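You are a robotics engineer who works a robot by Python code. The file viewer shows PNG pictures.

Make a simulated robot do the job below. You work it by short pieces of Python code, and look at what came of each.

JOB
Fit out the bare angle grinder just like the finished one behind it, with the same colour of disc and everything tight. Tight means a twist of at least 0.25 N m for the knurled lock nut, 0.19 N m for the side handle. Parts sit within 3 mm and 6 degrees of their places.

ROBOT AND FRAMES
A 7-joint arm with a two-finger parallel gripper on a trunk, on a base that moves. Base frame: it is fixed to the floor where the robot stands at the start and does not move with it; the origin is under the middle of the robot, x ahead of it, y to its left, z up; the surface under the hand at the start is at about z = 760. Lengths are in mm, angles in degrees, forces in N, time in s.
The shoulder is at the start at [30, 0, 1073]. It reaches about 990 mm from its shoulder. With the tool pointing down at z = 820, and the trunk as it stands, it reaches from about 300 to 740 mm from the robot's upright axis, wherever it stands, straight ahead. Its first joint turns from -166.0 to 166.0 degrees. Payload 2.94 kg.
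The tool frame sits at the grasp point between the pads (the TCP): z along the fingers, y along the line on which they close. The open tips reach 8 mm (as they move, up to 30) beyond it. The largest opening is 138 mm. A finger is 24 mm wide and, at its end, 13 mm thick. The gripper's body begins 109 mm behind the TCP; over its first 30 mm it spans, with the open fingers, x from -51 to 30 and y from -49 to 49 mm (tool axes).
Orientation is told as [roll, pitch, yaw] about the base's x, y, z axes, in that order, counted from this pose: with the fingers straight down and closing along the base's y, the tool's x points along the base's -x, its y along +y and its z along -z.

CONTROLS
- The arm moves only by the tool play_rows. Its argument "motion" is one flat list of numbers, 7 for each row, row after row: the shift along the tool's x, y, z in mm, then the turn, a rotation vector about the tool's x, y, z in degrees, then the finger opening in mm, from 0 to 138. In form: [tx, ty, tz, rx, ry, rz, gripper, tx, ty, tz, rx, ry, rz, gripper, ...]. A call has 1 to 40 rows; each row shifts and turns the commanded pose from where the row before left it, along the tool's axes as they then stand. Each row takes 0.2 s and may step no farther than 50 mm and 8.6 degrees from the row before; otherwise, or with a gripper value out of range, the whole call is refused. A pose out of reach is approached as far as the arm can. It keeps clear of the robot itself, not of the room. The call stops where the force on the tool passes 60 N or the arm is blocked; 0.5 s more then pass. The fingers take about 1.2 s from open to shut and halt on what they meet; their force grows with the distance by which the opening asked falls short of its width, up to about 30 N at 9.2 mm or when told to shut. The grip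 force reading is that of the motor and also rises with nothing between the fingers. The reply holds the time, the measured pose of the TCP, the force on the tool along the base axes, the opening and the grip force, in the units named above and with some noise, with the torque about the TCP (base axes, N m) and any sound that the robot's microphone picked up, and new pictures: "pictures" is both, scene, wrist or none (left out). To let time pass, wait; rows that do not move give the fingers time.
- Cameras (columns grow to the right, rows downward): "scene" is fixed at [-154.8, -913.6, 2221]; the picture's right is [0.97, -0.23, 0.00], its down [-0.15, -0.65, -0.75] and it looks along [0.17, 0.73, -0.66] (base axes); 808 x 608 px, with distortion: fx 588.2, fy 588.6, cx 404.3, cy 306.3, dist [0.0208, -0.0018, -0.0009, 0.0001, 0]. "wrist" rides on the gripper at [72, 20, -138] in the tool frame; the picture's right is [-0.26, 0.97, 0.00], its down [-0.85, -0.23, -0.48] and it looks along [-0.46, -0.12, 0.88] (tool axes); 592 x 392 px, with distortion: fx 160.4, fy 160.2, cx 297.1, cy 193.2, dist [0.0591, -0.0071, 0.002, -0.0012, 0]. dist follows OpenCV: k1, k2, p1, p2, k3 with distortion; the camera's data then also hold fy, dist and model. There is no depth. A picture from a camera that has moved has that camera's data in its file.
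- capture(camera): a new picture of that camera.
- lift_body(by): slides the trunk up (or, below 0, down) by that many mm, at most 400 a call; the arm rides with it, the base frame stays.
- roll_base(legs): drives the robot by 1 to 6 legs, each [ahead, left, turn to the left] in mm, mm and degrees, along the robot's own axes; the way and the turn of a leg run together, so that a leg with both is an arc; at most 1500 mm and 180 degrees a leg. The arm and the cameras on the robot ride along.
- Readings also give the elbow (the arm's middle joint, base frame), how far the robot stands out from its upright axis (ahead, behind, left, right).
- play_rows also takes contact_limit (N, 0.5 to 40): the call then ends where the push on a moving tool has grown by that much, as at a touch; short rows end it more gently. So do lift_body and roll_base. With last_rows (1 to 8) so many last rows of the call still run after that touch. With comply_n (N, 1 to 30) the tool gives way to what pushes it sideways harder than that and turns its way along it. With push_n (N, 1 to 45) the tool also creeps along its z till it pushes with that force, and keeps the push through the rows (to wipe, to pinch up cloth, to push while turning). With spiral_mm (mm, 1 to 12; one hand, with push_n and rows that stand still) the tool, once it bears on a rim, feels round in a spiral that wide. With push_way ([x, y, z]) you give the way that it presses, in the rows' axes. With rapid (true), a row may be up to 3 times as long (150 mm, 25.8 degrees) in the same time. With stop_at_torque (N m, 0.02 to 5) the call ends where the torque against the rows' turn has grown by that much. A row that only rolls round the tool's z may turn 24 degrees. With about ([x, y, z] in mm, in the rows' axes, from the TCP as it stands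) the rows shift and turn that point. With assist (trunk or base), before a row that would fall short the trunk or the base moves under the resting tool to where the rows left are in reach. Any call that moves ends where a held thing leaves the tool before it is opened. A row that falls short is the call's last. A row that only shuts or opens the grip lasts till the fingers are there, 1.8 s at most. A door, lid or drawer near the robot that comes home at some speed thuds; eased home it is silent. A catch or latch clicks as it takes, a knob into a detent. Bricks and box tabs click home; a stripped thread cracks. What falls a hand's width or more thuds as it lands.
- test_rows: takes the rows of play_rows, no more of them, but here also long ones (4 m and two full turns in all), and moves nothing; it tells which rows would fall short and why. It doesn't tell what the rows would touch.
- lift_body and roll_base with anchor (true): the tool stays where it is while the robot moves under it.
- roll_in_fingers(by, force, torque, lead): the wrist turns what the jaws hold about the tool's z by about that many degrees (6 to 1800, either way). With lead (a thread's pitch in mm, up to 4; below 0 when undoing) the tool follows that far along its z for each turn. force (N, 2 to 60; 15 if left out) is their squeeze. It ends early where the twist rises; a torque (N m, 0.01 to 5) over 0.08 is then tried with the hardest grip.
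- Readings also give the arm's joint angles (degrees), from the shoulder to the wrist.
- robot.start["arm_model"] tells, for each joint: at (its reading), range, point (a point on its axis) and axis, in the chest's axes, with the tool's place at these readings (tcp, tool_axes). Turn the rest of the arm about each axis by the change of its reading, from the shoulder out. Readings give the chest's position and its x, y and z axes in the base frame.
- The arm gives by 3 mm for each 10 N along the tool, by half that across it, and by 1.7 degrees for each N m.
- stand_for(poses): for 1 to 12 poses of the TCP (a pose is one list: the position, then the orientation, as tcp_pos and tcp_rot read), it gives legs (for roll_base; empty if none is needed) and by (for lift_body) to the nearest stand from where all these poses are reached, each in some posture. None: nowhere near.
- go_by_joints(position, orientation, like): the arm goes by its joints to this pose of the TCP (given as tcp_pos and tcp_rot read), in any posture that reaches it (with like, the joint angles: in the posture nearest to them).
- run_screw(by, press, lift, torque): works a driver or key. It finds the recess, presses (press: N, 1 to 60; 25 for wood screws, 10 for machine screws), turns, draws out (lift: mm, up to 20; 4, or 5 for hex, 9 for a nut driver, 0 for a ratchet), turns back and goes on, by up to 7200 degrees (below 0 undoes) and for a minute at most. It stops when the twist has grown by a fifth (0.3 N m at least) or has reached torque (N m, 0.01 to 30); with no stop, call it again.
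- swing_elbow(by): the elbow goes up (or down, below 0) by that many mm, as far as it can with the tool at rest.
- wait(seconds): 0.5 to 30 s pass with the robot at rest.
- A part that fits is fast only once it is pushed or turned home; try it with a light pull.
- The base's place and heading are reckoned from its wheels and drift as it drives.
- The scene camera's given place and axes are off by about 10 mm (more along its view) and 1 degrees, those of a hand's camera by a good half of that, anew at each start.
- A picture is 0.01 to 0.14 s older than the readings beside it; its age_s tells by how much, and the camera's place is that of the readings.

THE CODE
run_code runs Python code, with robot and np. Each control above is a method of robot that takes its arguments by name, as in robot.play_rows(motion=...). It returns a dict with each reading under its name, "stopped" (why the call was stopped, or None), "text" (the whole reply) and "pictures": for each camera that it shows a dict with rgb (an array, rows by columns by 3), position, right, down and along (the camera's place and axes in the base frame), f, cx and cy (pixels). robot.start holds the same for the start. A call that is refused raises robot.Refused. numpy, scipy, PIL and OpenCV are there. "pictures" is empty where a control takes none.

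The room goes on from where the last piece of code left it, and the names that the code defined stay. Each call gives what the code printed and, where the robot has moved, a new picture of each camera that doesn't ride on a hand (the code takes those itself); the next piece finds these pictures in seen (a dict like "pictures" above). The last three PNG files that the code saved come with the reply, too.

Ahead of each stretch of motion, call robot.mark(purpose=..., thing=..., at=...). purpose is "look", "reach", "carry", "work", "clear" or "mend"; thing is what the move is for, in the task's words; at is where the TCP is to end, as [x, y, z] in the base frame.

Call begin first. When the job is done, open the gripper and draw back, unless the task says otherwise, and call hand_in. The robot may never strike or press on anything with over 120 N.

Request:
begin()

```text
The code runs in /workdir/runs/start0.
time: 0.0
tcp_pos: [197.9, 385.1, 1112.2]
tcp_rot: [0.1, -0.2, 0.3]
force: [1.1, -0.3, 0.4]
torque: [0.01, -0.02, 0.0]
grip_width: 138.0
gripper_force: 0.0
joint angles: [-50.0, 5.9, 18.0, 97.2, -2.0, 76.9, 68.0]
elbow: [65.7, 62.1, 1429.6]
trunk travel left (down, up): [-294.0, 160.0]
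robot x, y, heading: [0.1, 0.6, -0.0]
stands out: [283.0, 283.0, 477.0, 283.0]
chest position: [0.1, 1.1, 1074.0]
chest axes: [[1.0, 0.0001, 0.0], [-0.0001, 1.0, 0.0], [0.0, 0.0, 1.0]]
at 0 s; pictures: scene
```

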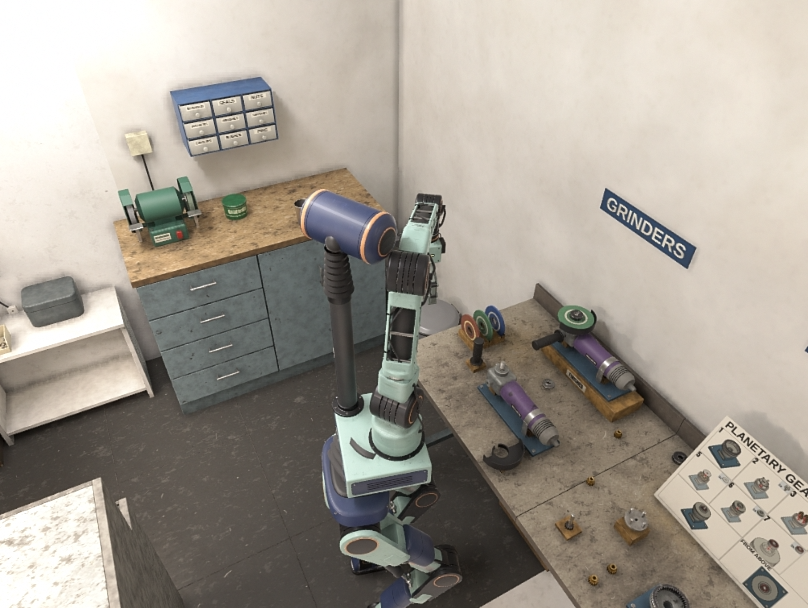

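```python
import numpy as np, cv2
from PIL import Image
print(robot.start.keys())
print(robot.start['arm_model'])
s=robot.capture(camera='scene')
print(s.keys())
P=s['pictures']['scene']
print({k:v for k,v in P.items() if k!='rgb'})
def crop(img,box,sc,name):
    im=Image.fromarray(img).crop(box); im=im.resize((im.width*sc,im.height*sc),Image.BICUBIC); im.save(name)
crop(P['rgb'],(440,280,660,490),5,'a.png')
w=robot.capture(camera='wrist')
W=w['pictures']['wrist']
print({k:v for k,v in W.items() if k!='rgb'})
crop(W['rgb'],(0,0,592,392),2,'b.png')
```

```text
dict_keys(['stopped', 'text', 'time', 'tcp_pos', 'tcp_rot', 'force', 'torque', 'grip_width', 'gripper_force', 'joint angles', 'elbow', 'trunk travel left (down, up)', 'robot x, y, heading', 'stands out', 'chest position', 'chest axes', 'pictures', 'arm_model'])
{'at': [-49.96, 5.91, 18.02, 97.18, -1.96, 76.94, 68.04], 'range': [[-164.0, 164.0], [-84.0, 118.0], [-147.0, 147.0], [2.0, 147.0], [-164.0, 164.0], [-115.0, 115.0], [-172.0, 172.0]], 'point': [[30.0, 0.0, -140.0], [30.0, 0.0, 0.0], [37.2, 8.5, 107.4], [66.6, 60.0, 354.7], [110.8, 168.1, 363.3], [196.6, 383.7, 310.5], [196.8, 384.0, 240.5]], 'axis': [[0.0, 0.0, -1.0], [-0.7656, 0.6433, 0.0], [0.0663, 0.0789, 0.9947], [-0.926, 0.3762, 0.0319], [0.3604, 0.9061, -0.2215], [-0.9293, 0.3693, -0.0015], [0.003, 0.0037, -1.0]], 'slides': [False, False, False, False, False, False, False], 'tcp': [197.4, 384.7, 38.5], 'tool_axes': [[-1.0, -0.005, -0.0031], [-0.005, 1.0, 0.0037], [0.003, 0.0037, -1.0]]}
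dict_keys(['stopped', 'text', 'taken', 'pictures'])
{'position': array([-154.8, -913.6, 2221. ]), 'right': array([ 0.9734, -0.2292,  0.    ]), 'down': array([-0.1522, -0.6462, -0.7478]), 'along': array([ 0.1714,  0.7279, -0.6639]), 'f': 588.2, 'cx': 404.3, 'cy': 306.3, 'fy': 588.6, 'dist': array([ 0.0208, -0.0018, -0.0009,  0.0001,  0.    ]), 'model': 'radial', 'age_s': 0.04}
{'position': array([ 123.8,  404.3, 1249.7]), 'right': array([0.256 , 0.9667, 0.0044]), 'down': array([ 0.8484, -0.2269,  0.4782]), 'along': array([ 0.4633, -0.1187, -0.8782]), 'f': 160.4, 'cx': 297.1, 'cy': 193.2, 'fy': 160.2, 'dist': array([ 0.0591, -0.0071,  0.002 , -0.0012,  0.    ]), 'model': 'radial', 'age_s': 0.029}
at 0 s; pictures: a.png, b.png
```

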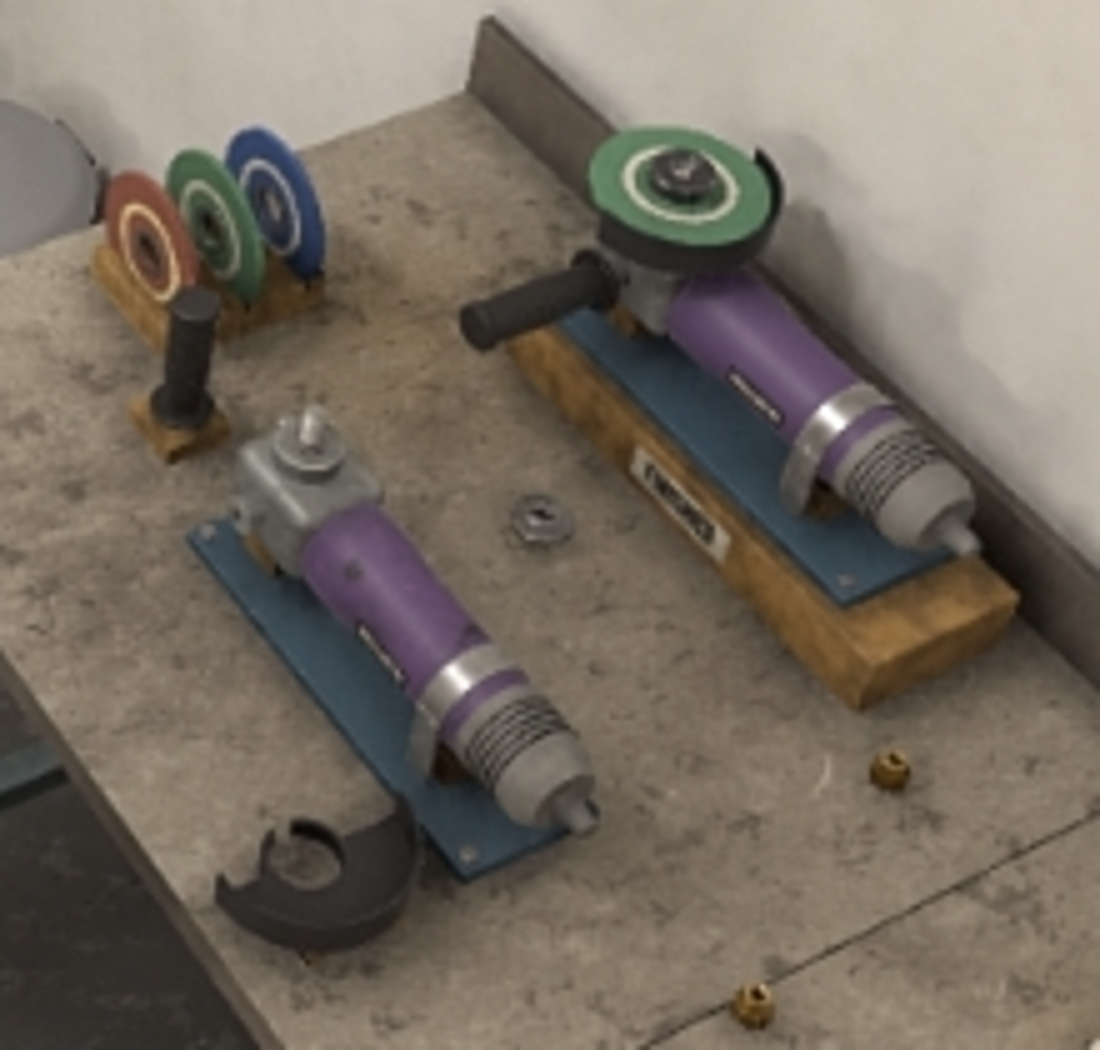

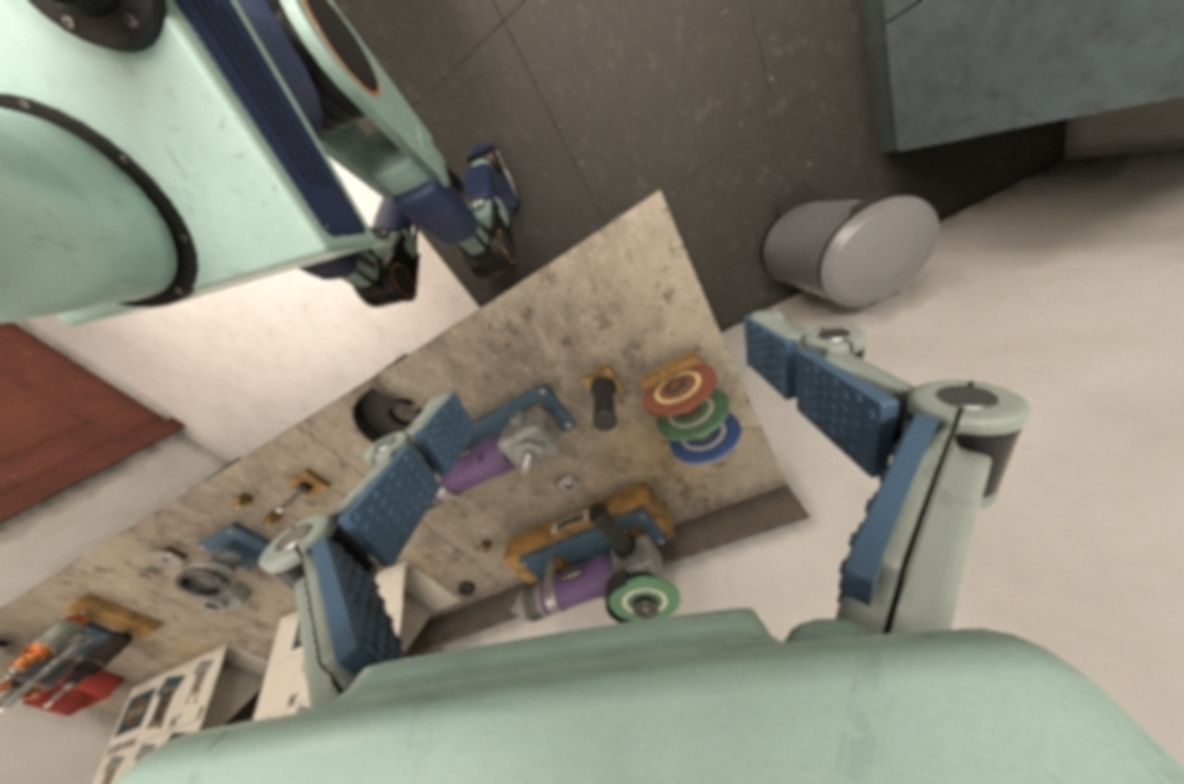

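```python
from scipy.spatial.transform import Rotation as Rot
from PIL import ImageDraw
np.set_printoptions(precision=2,suppress=True)
def Kof(P): return np.array([[P['f'],0,P['cx']],[0,P.get('fy',P['f']),P['cy']],[0,0,1.]])
def Rof(P): return np.array([P['right'],P['down'],P['along']],float)
def ray(P,u,v):
    p=cv2.undistortPointsIter(np.array([[[u,v]]],float),Kof(P),np.array(P['dist'],float),None,None,(cv2.TERM_CRITERIA_COUNT|cv2.TERM_CRITERIA_EPS,100,1e-9))[0,0]
    d=Rof(P).T@np.array([p[0],p[1],1.]); return np.array(P['position'],float),d/np.linalg.norm(d)
def onz(P,u,v,z):
    o,d=ray(P,u,v); return o+d*(z-o[2])/d[2]
def proj(P,X):
    X=np.atleast_2d(np.array(X,float)); c=(X-np.array(P['position']))@Rof(P).T
    return cv2.projectPoints(c,np.zeros(3),np.zeros(3),Kof(P),np.array(P['dist'],float))[0][:,0]
def tri(obs):
    A=np.zeros((3,3));b=np.zeros(3);rs=[]
    for P,u,v in obs:
        o,d=ray(P,u,v);M=np.eye(3)-np.outer(d,d);A+=M;b+=M@o;rs.append((o,M))
    X=np.linalg.solve(A,b); return X,[round(float(np.linalg.norm(M@(X-o))),1) for o,M in rs]
def avg(cam,n=8):
    Ps=[robot.capture(camera=cam)['pictures'][cam] for i in range(n)]
    Q=dict(Ps[-1]); Q['rgb']=np.clip(np.mean([p['rgb'].astype(float) for p in Ps],0)+.5,0,255).astype(np.uint8)
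    for k in('position','right','down','along'): Q[k]=np.mean([p[k] for p in Ps],0)
    return Q
def show(P,box,sc,name,grid=20,pts=None,lines=None,gamma=1.0):
    a=P['rgb']
    if gamma!=1: a=(255*(a/255.)**gamma).astype(np.uint8)
    im=Image.fromarray(a).crop(box); im=im.resize((int(im.width*sc),int(im.height*sc)),Image.LANCZOS); d=ImageDraw.Draw(im)
    f=lambda u,v:((u-box[0]+.5)*sc,(v-box[1]+.5)*sc)
    if grid:
        for u in range(-(-box[0]//grid)*grid,box[2],grid):
            x,_=f(u,0); d.line([(x,0),(x,8)],fill='yellow'); d.text((x+2,8),str(u),fill='yellow')
            for v in range(-(-box[1]//grid)*grid,box[3],grid):
                x,y=f(u,v); d.line([(x-2,y),(x+2,y)],fill='yellow'); d.line([(x,y-2),(x,y+2)],fill='yellow')
        for v in range(-(-box[1]//grid)*grid,box[3],grid):
            _,y=f(0,v); d.line([(0,y),(8,y)],fill='yellow'); d.text((10,y-5),str(v),fill='yellow')
    if pts is not None:
        for u,v in proj(P,pts):
            x,y=f(u,v); d.ellipse([x-2,y-2,x+2,y+2],fill='red')
    for L in (lines or []):
        d.line([f(u,v) for u,v in proj(P,L)],fill='cyan',width=1)
    im.save(name)
S0=avg('scene',12); W0=avg('wrist',8)
show(S0,(520,290,620,370),11,'a.png',10,gamma=0.7)
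show(S0,(450,295,560,405),10,'b.png',10,gamma=0.7)
show(W0,(160,160,390,320),5,'c.png',10,gamma=0.8)
```

```text
at 0 s; pictures: a.png, b.png, c.png
```

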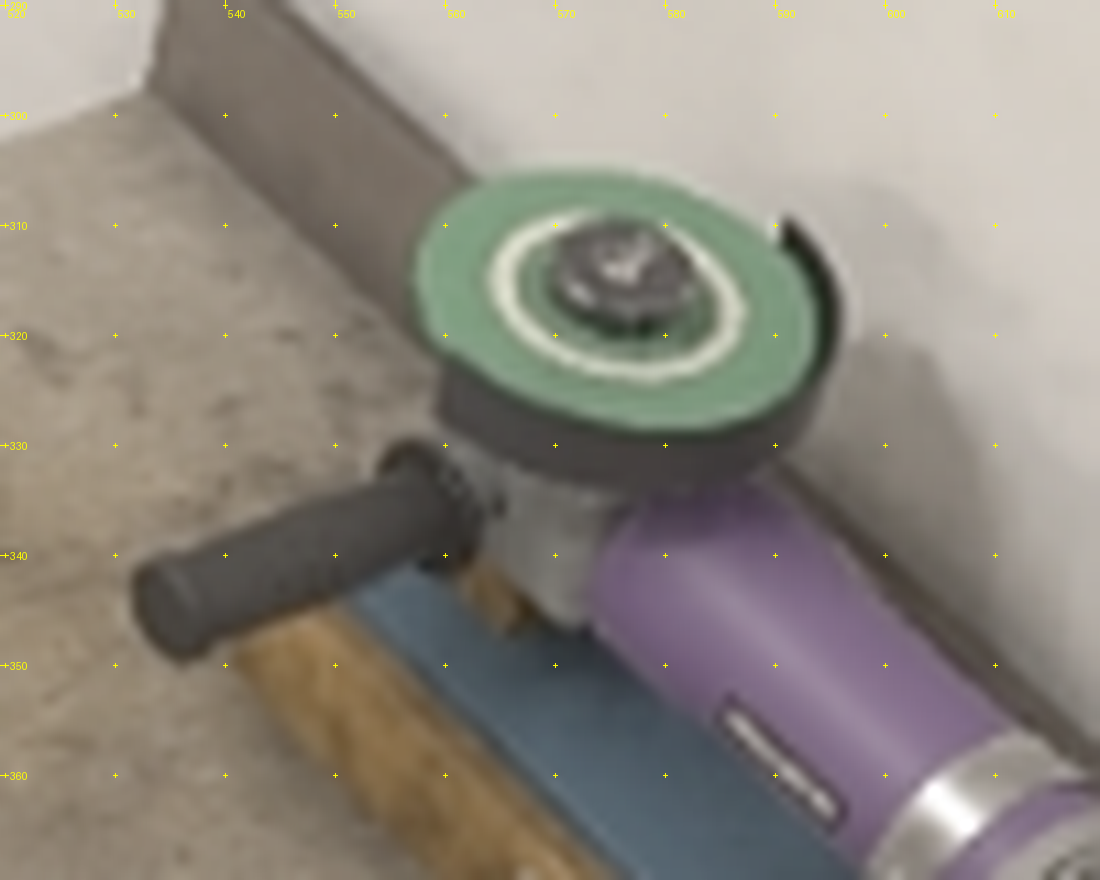

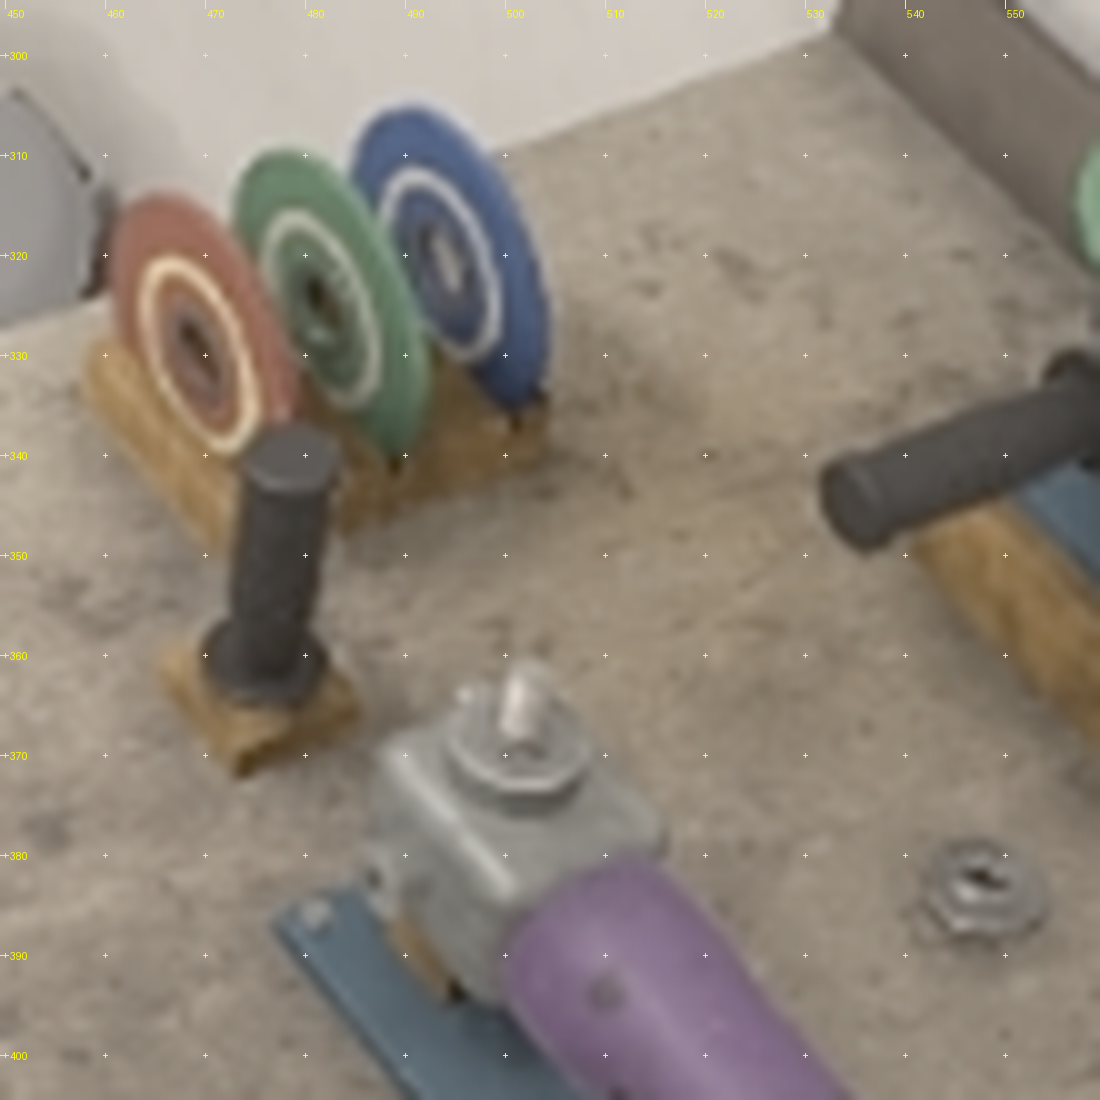

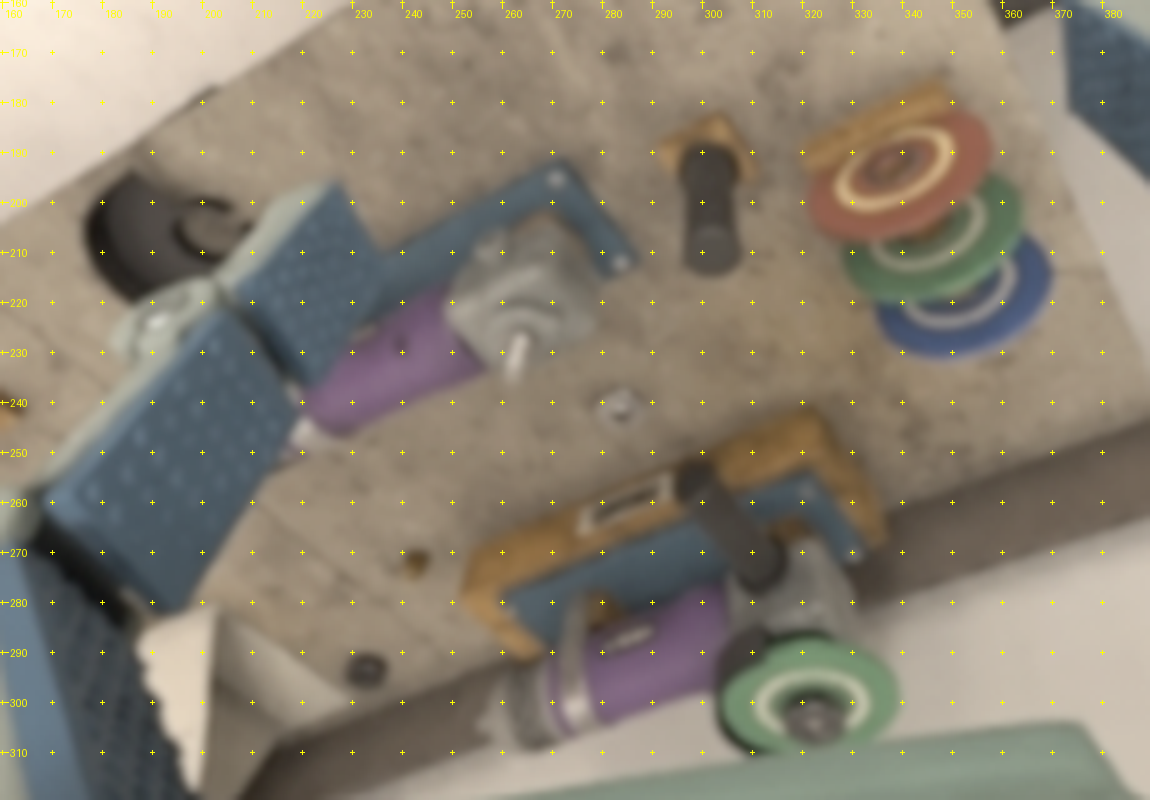

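```python
pairs={'spindle top':((502.2,361.5),(262,234.5)),'handle top':((478.6,340),(302,210)),'nut':((547.8,382.5),(283.7,241)),
'plate screw':((481,386),(271,195)),'red c':((469,329.6),(338.3,193)),'green c':((481.6,325.3),(345,205.5)),'blue c':((493.6,321),(351,218)),
'ref nut':((576.3,313.5),(322.6,304)),'ref handle end':((535,345.3),(299,255.5)),'brass':((618,433),(242.7,272)),'hole':((487,382.3),(257.5,207)),'table corner':((533,298),(393,243))}
for k,(a,b) in pairs.items():
    print(k,*tri([(S0,*a),(W0,*b)]), onz(S0,*a,760), onz(W0,*b,760))
show(S0,(470,420,570,490),11,'a.png',10,gamma=0.6)
show(S0,(400,380,808,608),3,'b.png',50,gamma=0.9)
```

```text
spindle top [419.91 222.58 893.89] [2.0, 2.0] [480.23 338.76 760.  ] [527.83 154.34 760.  ]
handle top [388.34 352.55 866.03] [4.3, 4.3] [435.63 454.88 760.  ] [454.99 337.5  760.  ]
nut [596.08 223.86 749.54] [1.3, 1.3] [592.1  216.74 760.  ] [584.52 227.55 760.  ]
plate screw [369.82 248.8  761.77] [4.7, 4.7] [375.38 252.24 760.  ] [365.52 248.36 760.  ]
red c [399.51 471.82 798.97] [4.1, 4.1] [419.1  512.87 760.  ] [418.21 476.38 760.  ]
green c [452.81 486.92 795.56] [2.2, 2.2] [470.25 523.8  760.  ] [475.75 492.48 760.  ]
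blue c [503.65 498.68 798.29] [1.3, 1.3] [520.08 535.4  760.  ] [537.57 507.33 760.  ]
ref nut [713.34 335.37 939.36] [4.5, 4.5] [829.89 503.93 760.  ] [1067.69  297.72  760.  ]
ref handle end [565.12 295.5  861.96] [1.0, 1.0] [618.02 385.19 760.  ] [683.02 267.11 760.  ]
brass [720.12 -12.63 755.07] [1.4, 1.4] [715.62 -16.63 760.  ] [716.27  -8.78 760.  ]
hole [371.49 211.71 820.49] [4.8, 4.8] [399.56 262.77 760.  ] [400.11 184.94 760.  ]
table corner [735.67 667.54 726.6 ] [7.9, 7.9] [708.94 622.26 760.  ] [706.52 657.23 760.  ]
at 0 s; pictures: a.png, b.png
```

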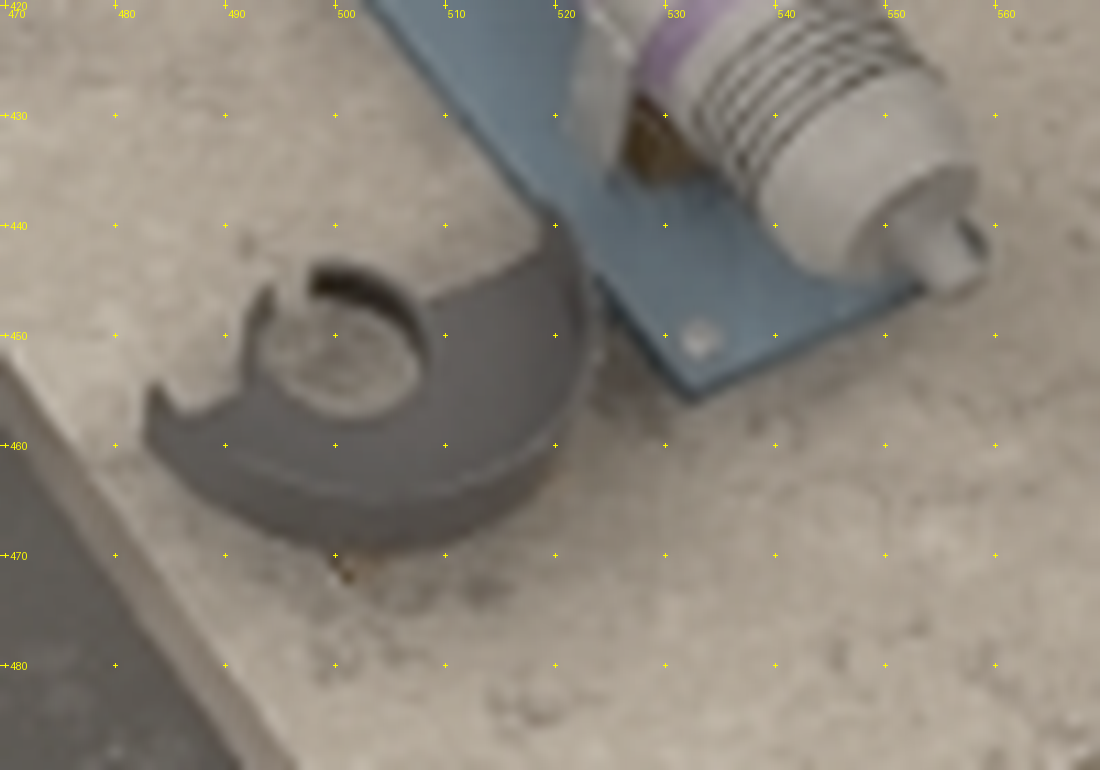

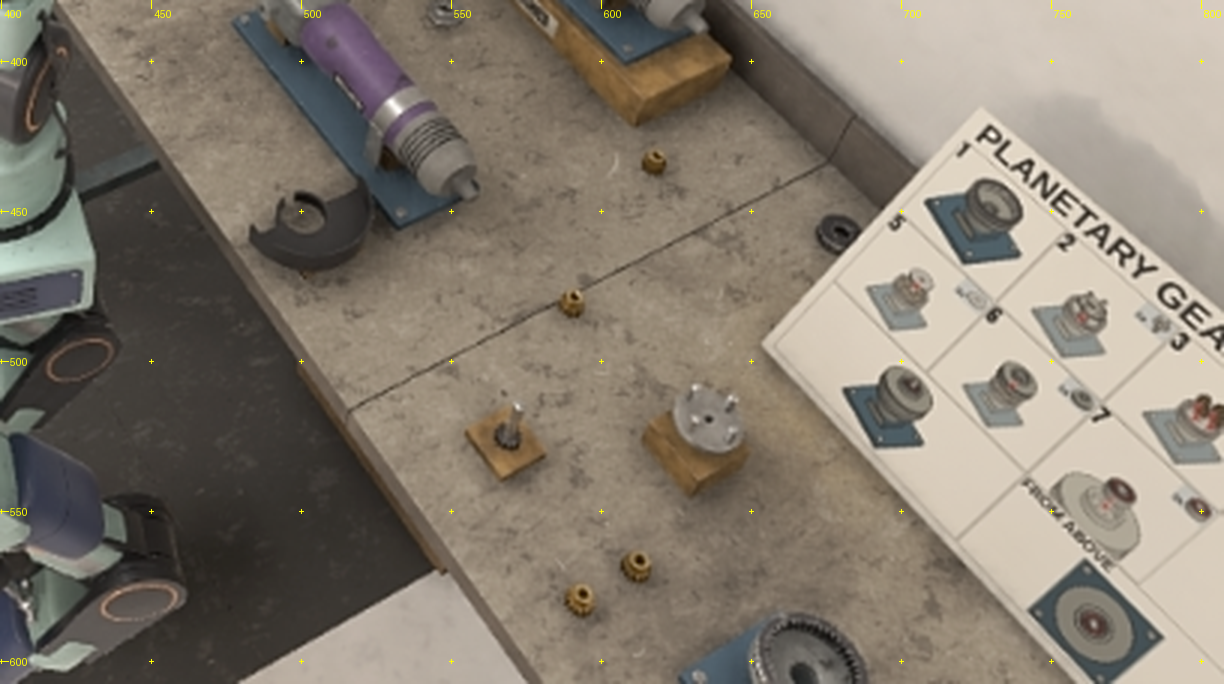

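```python
def ang(a,b): d=b-a; return round(float(np.degrees(np.arctan2(d[1],d[0]))),1), round(float(np.linalg.norm(d)),1)
print('plate',ang(onz(S0,533,450.3,766),onz(S0,481,386,766)), onz(S0,533,450.3,766),onz(S0,481,386,766))
print('table edge',onz(S0,470,452,760),onz(S0,493,488,760),onz(S0,419,342,760),onz(S0,515.5,516,760), ang(onz(S0,515.5,516,760),onz(S0,470,452,760)))
print('ref guard',ang(onz(S0,559.8,321.7,938),onz(S0,591,309.5,938)),onz(S0,559.8,321.7,938),onz(S0,591,309.5,938),onz(S0,575.7,316.5,930))
print('ref handle',ang(onz(S0,535,345.3,865),onz(S0,558.5,335.5,865)))
print('guard',ang(onz(S0,483.6,454.5,793),onz(S0,519,438,793)),onz(S0,483.6,454.5,793),onz(S0,519,438,793),onz(S0,500.3,450.8,775),onz(S0,496,445,775),ang(onz(S0,500.3,450.8,775),onz(S0,496,445,775)))
print('lug',ang(onz(S0,501.5,368,872),onz(S0,496,363.8,872)),onz(S0,501.5,368,872))
print(robot.start['text'])
show(S0,(480,350,530,400),20,'a.png',10,gamma=1.2)
show(S0,(300,170,480,608),2.5,'b.png',50,gamma=0.8)
```

```text
plate (104.3, 275.9) [441.24 -19.94 766.  ] [373.21 247.46 766.  ]
table edge [262.33  20.13 760.  ] [ 287.86 -106.26  760.  ] [229.36 493.26 760.  ] [ 317.91 -198.58  760.  ] (104.3, 225.7)
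ref guard (14.0, 126.9) [641.8  307.44 938.  ] [764.9  338.13 938.  ] [707.06 326.12 930.  ]
ref handle (14.8, 95.8)
guard (14.2, 122.7) [287.97 -17.76 793.  ] [406.95  12.31 793.  ] [344.75  -5.55 775.  ] [339.49  16.18 775.  ] (103.6, 22.4)
lug (117.1, 23.0) [419.86 217.44 872.  ]
time: 0.0
tcp_pos: [197.9, 385.1, 1112.2]
tcp_rot: [0.1, -0.2, 0.3]
force: [1.1, -0.3, 0.4]
torque: [0.01, -0.02, 0.0]
grip_width: 138.0
gripper_force: 0.0
joint angles: [-50.0, 5.9, 18.0, 97.2, -2.0, 76.9, 68.0]
elbow: [65.7, 62.1, 1429.6]
trunk travel left (down, up): [-294.0, 160.0]
robot x, y, heading: [0.1, 0.6, -0.0]
stands out: [283.0, 283.0, 477.0, 283.0]
chest position: [0.1, 1.1, 1074.0]
chest axes: [[1.0, 0.0001, 0.0], [-0.0001, 1.0, 0.0], [0.0, 0.0, 1.0]]
at 0 s; pictures: a.png, b.png
```

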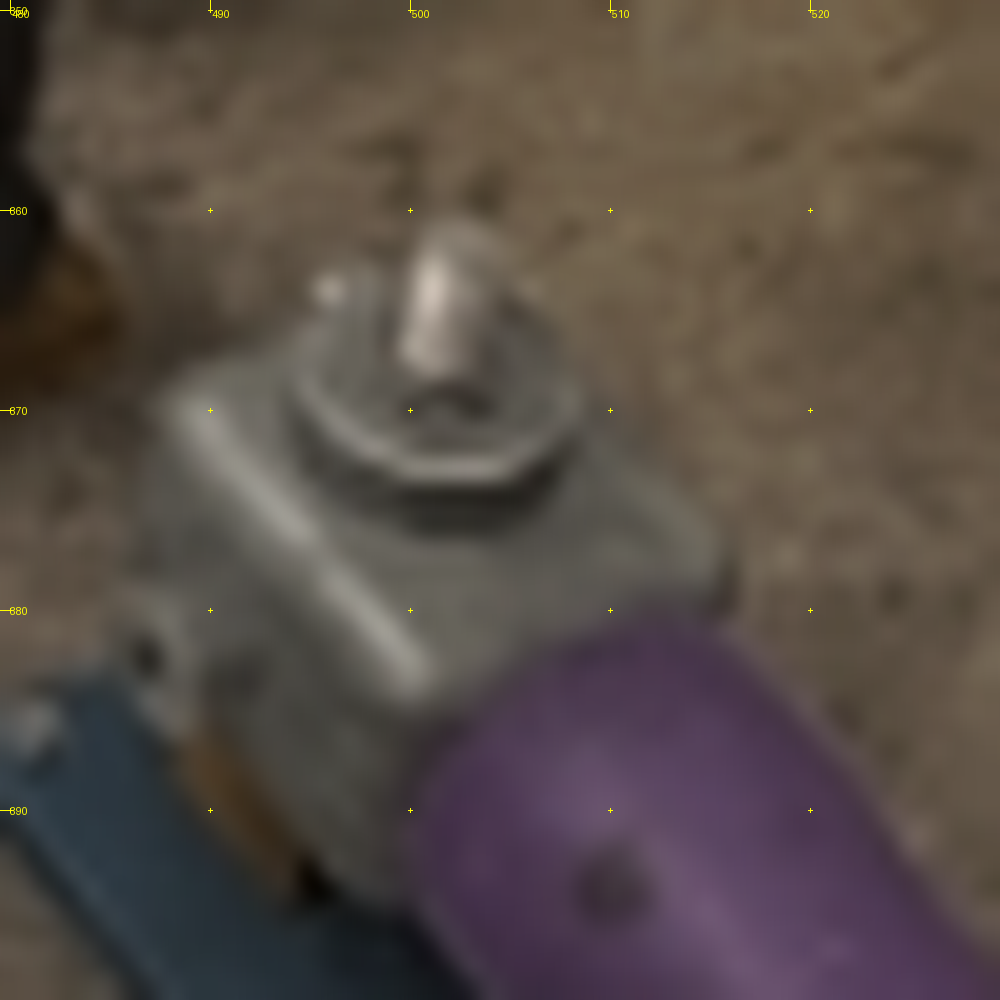

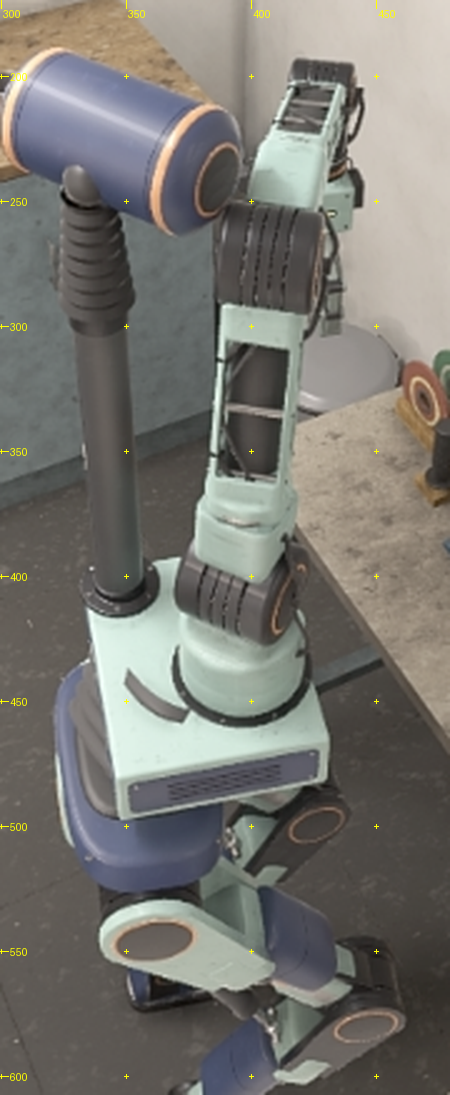

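```python
from scipy.spatial.transform import Slerp
from scipy.interpolate import PchipInterpolator
R0=np.diag([-1.,1,-1])
def Rm(rpy): return Rot.from_euler('xyz',rpy,degrees=True).as_matrix()@R0
def rpy(R): return Rot.from_matrix(R@R0).as_euler('xyz',degrees=True)
YAW=14.3
A=np.array([np.cos(np.radians(YAW)),np.sin(np.radians(YAW)),0]); L=np.array([-A[1],A[0],0]); U=np.array([0,0,1.])
st={'p':np.array(robot.start['tcp_pos'],float),'R':Rm(robot.start['tcp_rot']),'g':138.,'r':robot.start}
def mkrows(wps,v=35,w=6.5,start=None,ease=True):
    # wps: list of (pos,R,grip); smooth path through them
    p0,Rr,g0=start or (st['p'],st['R'],st['g'])
    ps=[p0]+[np.array(x[0],float) for x in wps]; Rs=[Rr]+[x[1] for x in wps]; gs=[g0]+[x[2] for x in wps]
    c=[0]
    for i in range(len(wps)):
        c.append(c[-1]+max(np.linalg.norm(ps[i+1]-ps[i])/v,np.degrees(Rot.from_matrix(Rs[i].T@Rs[i+1]).magnitude())/w,1e-3))
    f=PchipInterpolator(c,np.array(ps)); sl=Slerp(c,Rot.from_matrix(np.array(Rs)))
    n=int(np.ceil(c[-1]))+(2 if ease and c[-1]>1.5 else 0)
    while True:
        wt=np.array([min(1,(i+1)/3,(n-i)/3) if ease else 1 for i in range(n)]); ts=np.minimum(np.cumsum(wt)/wt.sum()*c[-1],c[-1])
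        rows=[];p=p0;R=Rr
        for t in ts:
            q=f(t);Q=sl(t).as_matrix()
            rows.append([*(R.T@(q-p)),*Rot.from_matrix(R.T@Q).as_rotvec(degrees=True),float(np.interp(t,c,gs))]);p=q;R=Q
        rows=np.array(rows)
        if np.linalg.norm(rows[:,:3],axis=1).max()<49.5 and np.linalg.norm(rows[:,3:6],axis=1).max()<8.5: return rows
        n+=1
def rep(r):
    print('t',r['time'],'stop:',r['stopped'],'| pos',r['tcp_pos'],'rot',r['tcp_rot'],'F',r['force'],'T',r['torque'],'grip',r['grip_width'],r['gripper_force'],'q',r['joint angles'])
    for l in r['text'].split('\n'):
        if l.split(':')[0] not in ('time','tcp_pos','tcp_rot','force','torque','grip_width','gripper_force','joint angles','elbow','trunk travel left (down, up)','robot x, y, heading','stands out','chest position','chest axes'): print('   >',l)
def sync(r):
    st['p']=np.array(r['tcp_pos'],float); st['R']=Rm(r['tcp_rot']); st['r']=r
def go(wps,v=35,w=6.5,ease=True,hold=0,**kw):
    rows=mkrows(wps,v,w,ease=ease)
    if hold: rows=np.vstack([rows,[[0,0,0,0,0,0,wps[-1][2]]]*hold])
    r=robot.play_rows(motion=[float(x) for x in rows.ravel()],**kw)
    st['g']=wps[-1][2]; st['r']=r
    if r['stopped'] or 'push_n' in kw or 'comply_n' in kw: sync(r)
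    else: st['p']=np.array(wps[-1][0],float); st['R']=wps[-1][1]
    rep(r); return r
def test(wps,v=35,w=6.5):
    rows=mkrows(wps,v,w); print(len(rows),'rows'); print(robot.test_rows(motion=[float(x) for x in rows.ravel()])['text'])
views={}
def look(name,n=6):
    P=avg('wrist',n); P['tcp']=np.array(st['r']['tcp_pos'],float); P['R']=Rm(st['r']['tcp_rot']); P['g']=st['r']['grip_width']; views[name]=P; return P
W0['tcp']=st['p'].copy();W0['R']=st['R'].copy();W0['g']=138;views['w0']=W0
test([([315,185,975],Rm([0,0,9]),80),([360,-66,860],Rm([0,0,YAW]),40),([360,-66,790],Rm([0,0,YAW]),40)])
robot.mark(purpose='reach',thing='guard',at=[360,-66,790])
r=go([([315,185,975],Rm([0,0,9]),80)])
P=look('w1'); show(P,(0,0,592,392),2,'a.png',50); show(P,(180,110,440,310),4.5,'b.png',10,gamma=0.8)
```

```text
20 rows
every row is in reach
t 2.5 stop: None | pos [316.0, 185.6, 975.1] rot [0.0, 0.1, 9.0] F [0.0, -0.4, -0.4] T [-0.01, 0.0, -0.01] grip 79.8 0.1 q [-30.9, 1.5, 1.9, 126.1, 0.1, 52.6, 23.8]
   > joints allow a turn about the tool's z of: [140.0, -190.0]
at 2 s; pictures: scene, a.png, b.png
```

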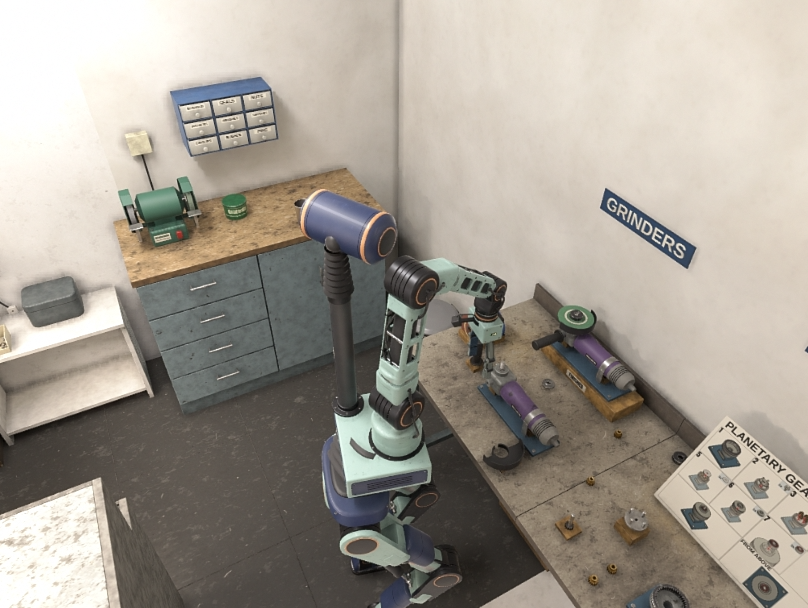

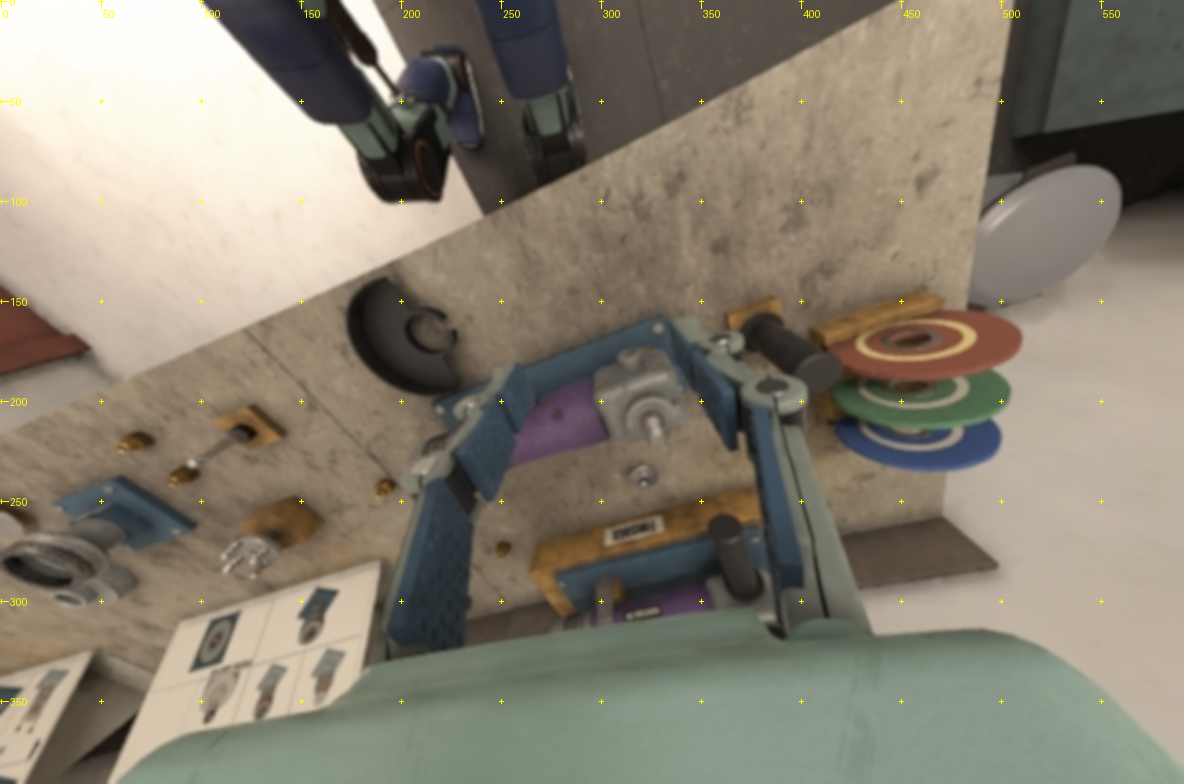

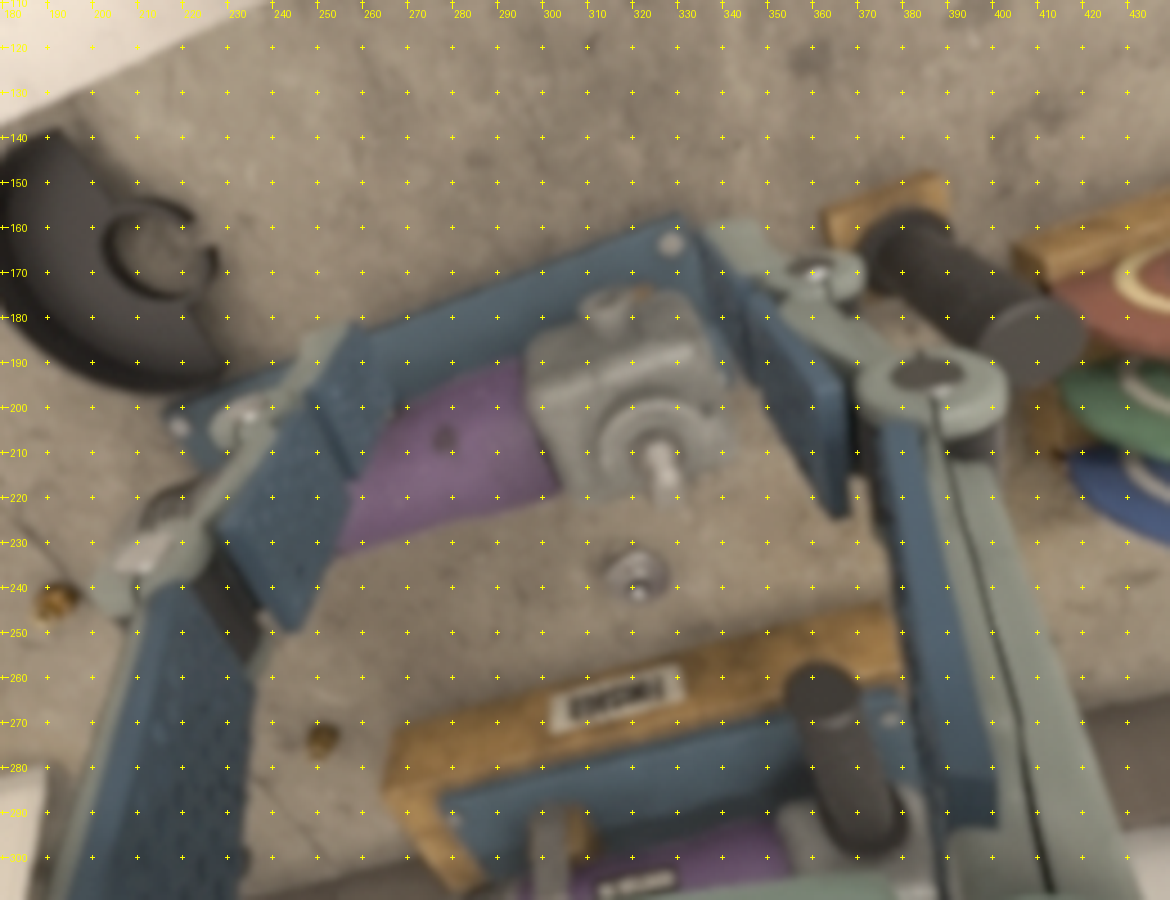

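```python
r=go([([358,-68,855],Rm([0,0,YAW]),36)])
P=look('w2'); show(P,(0,0,592,392),2,'a.png',50); show(P,(230,100,430,260),5.5,'b.png',10,gamma=0.6)
S2=avg('scene',6); show(S2,(440,330,600,490),6,'c.png',20,gamma=0.7)
```

```text
t 5.2 stop: None | pos [358.2, -66.5, 853.3] rot [0.2, 0.0, 14.3] F [-0.2, 0.3, -0.1] T [-0.02, 0.0, -0.01] grip 37.6 0.0 q [-0.8, 16.1, -13.5, 134.1, 7.6, 30.5, -33.0]
   > joints allow a turn about the tool's z of: [260.0, -210.0]
at 5 s; pictures: scene, a.png, b.png, c.png
```

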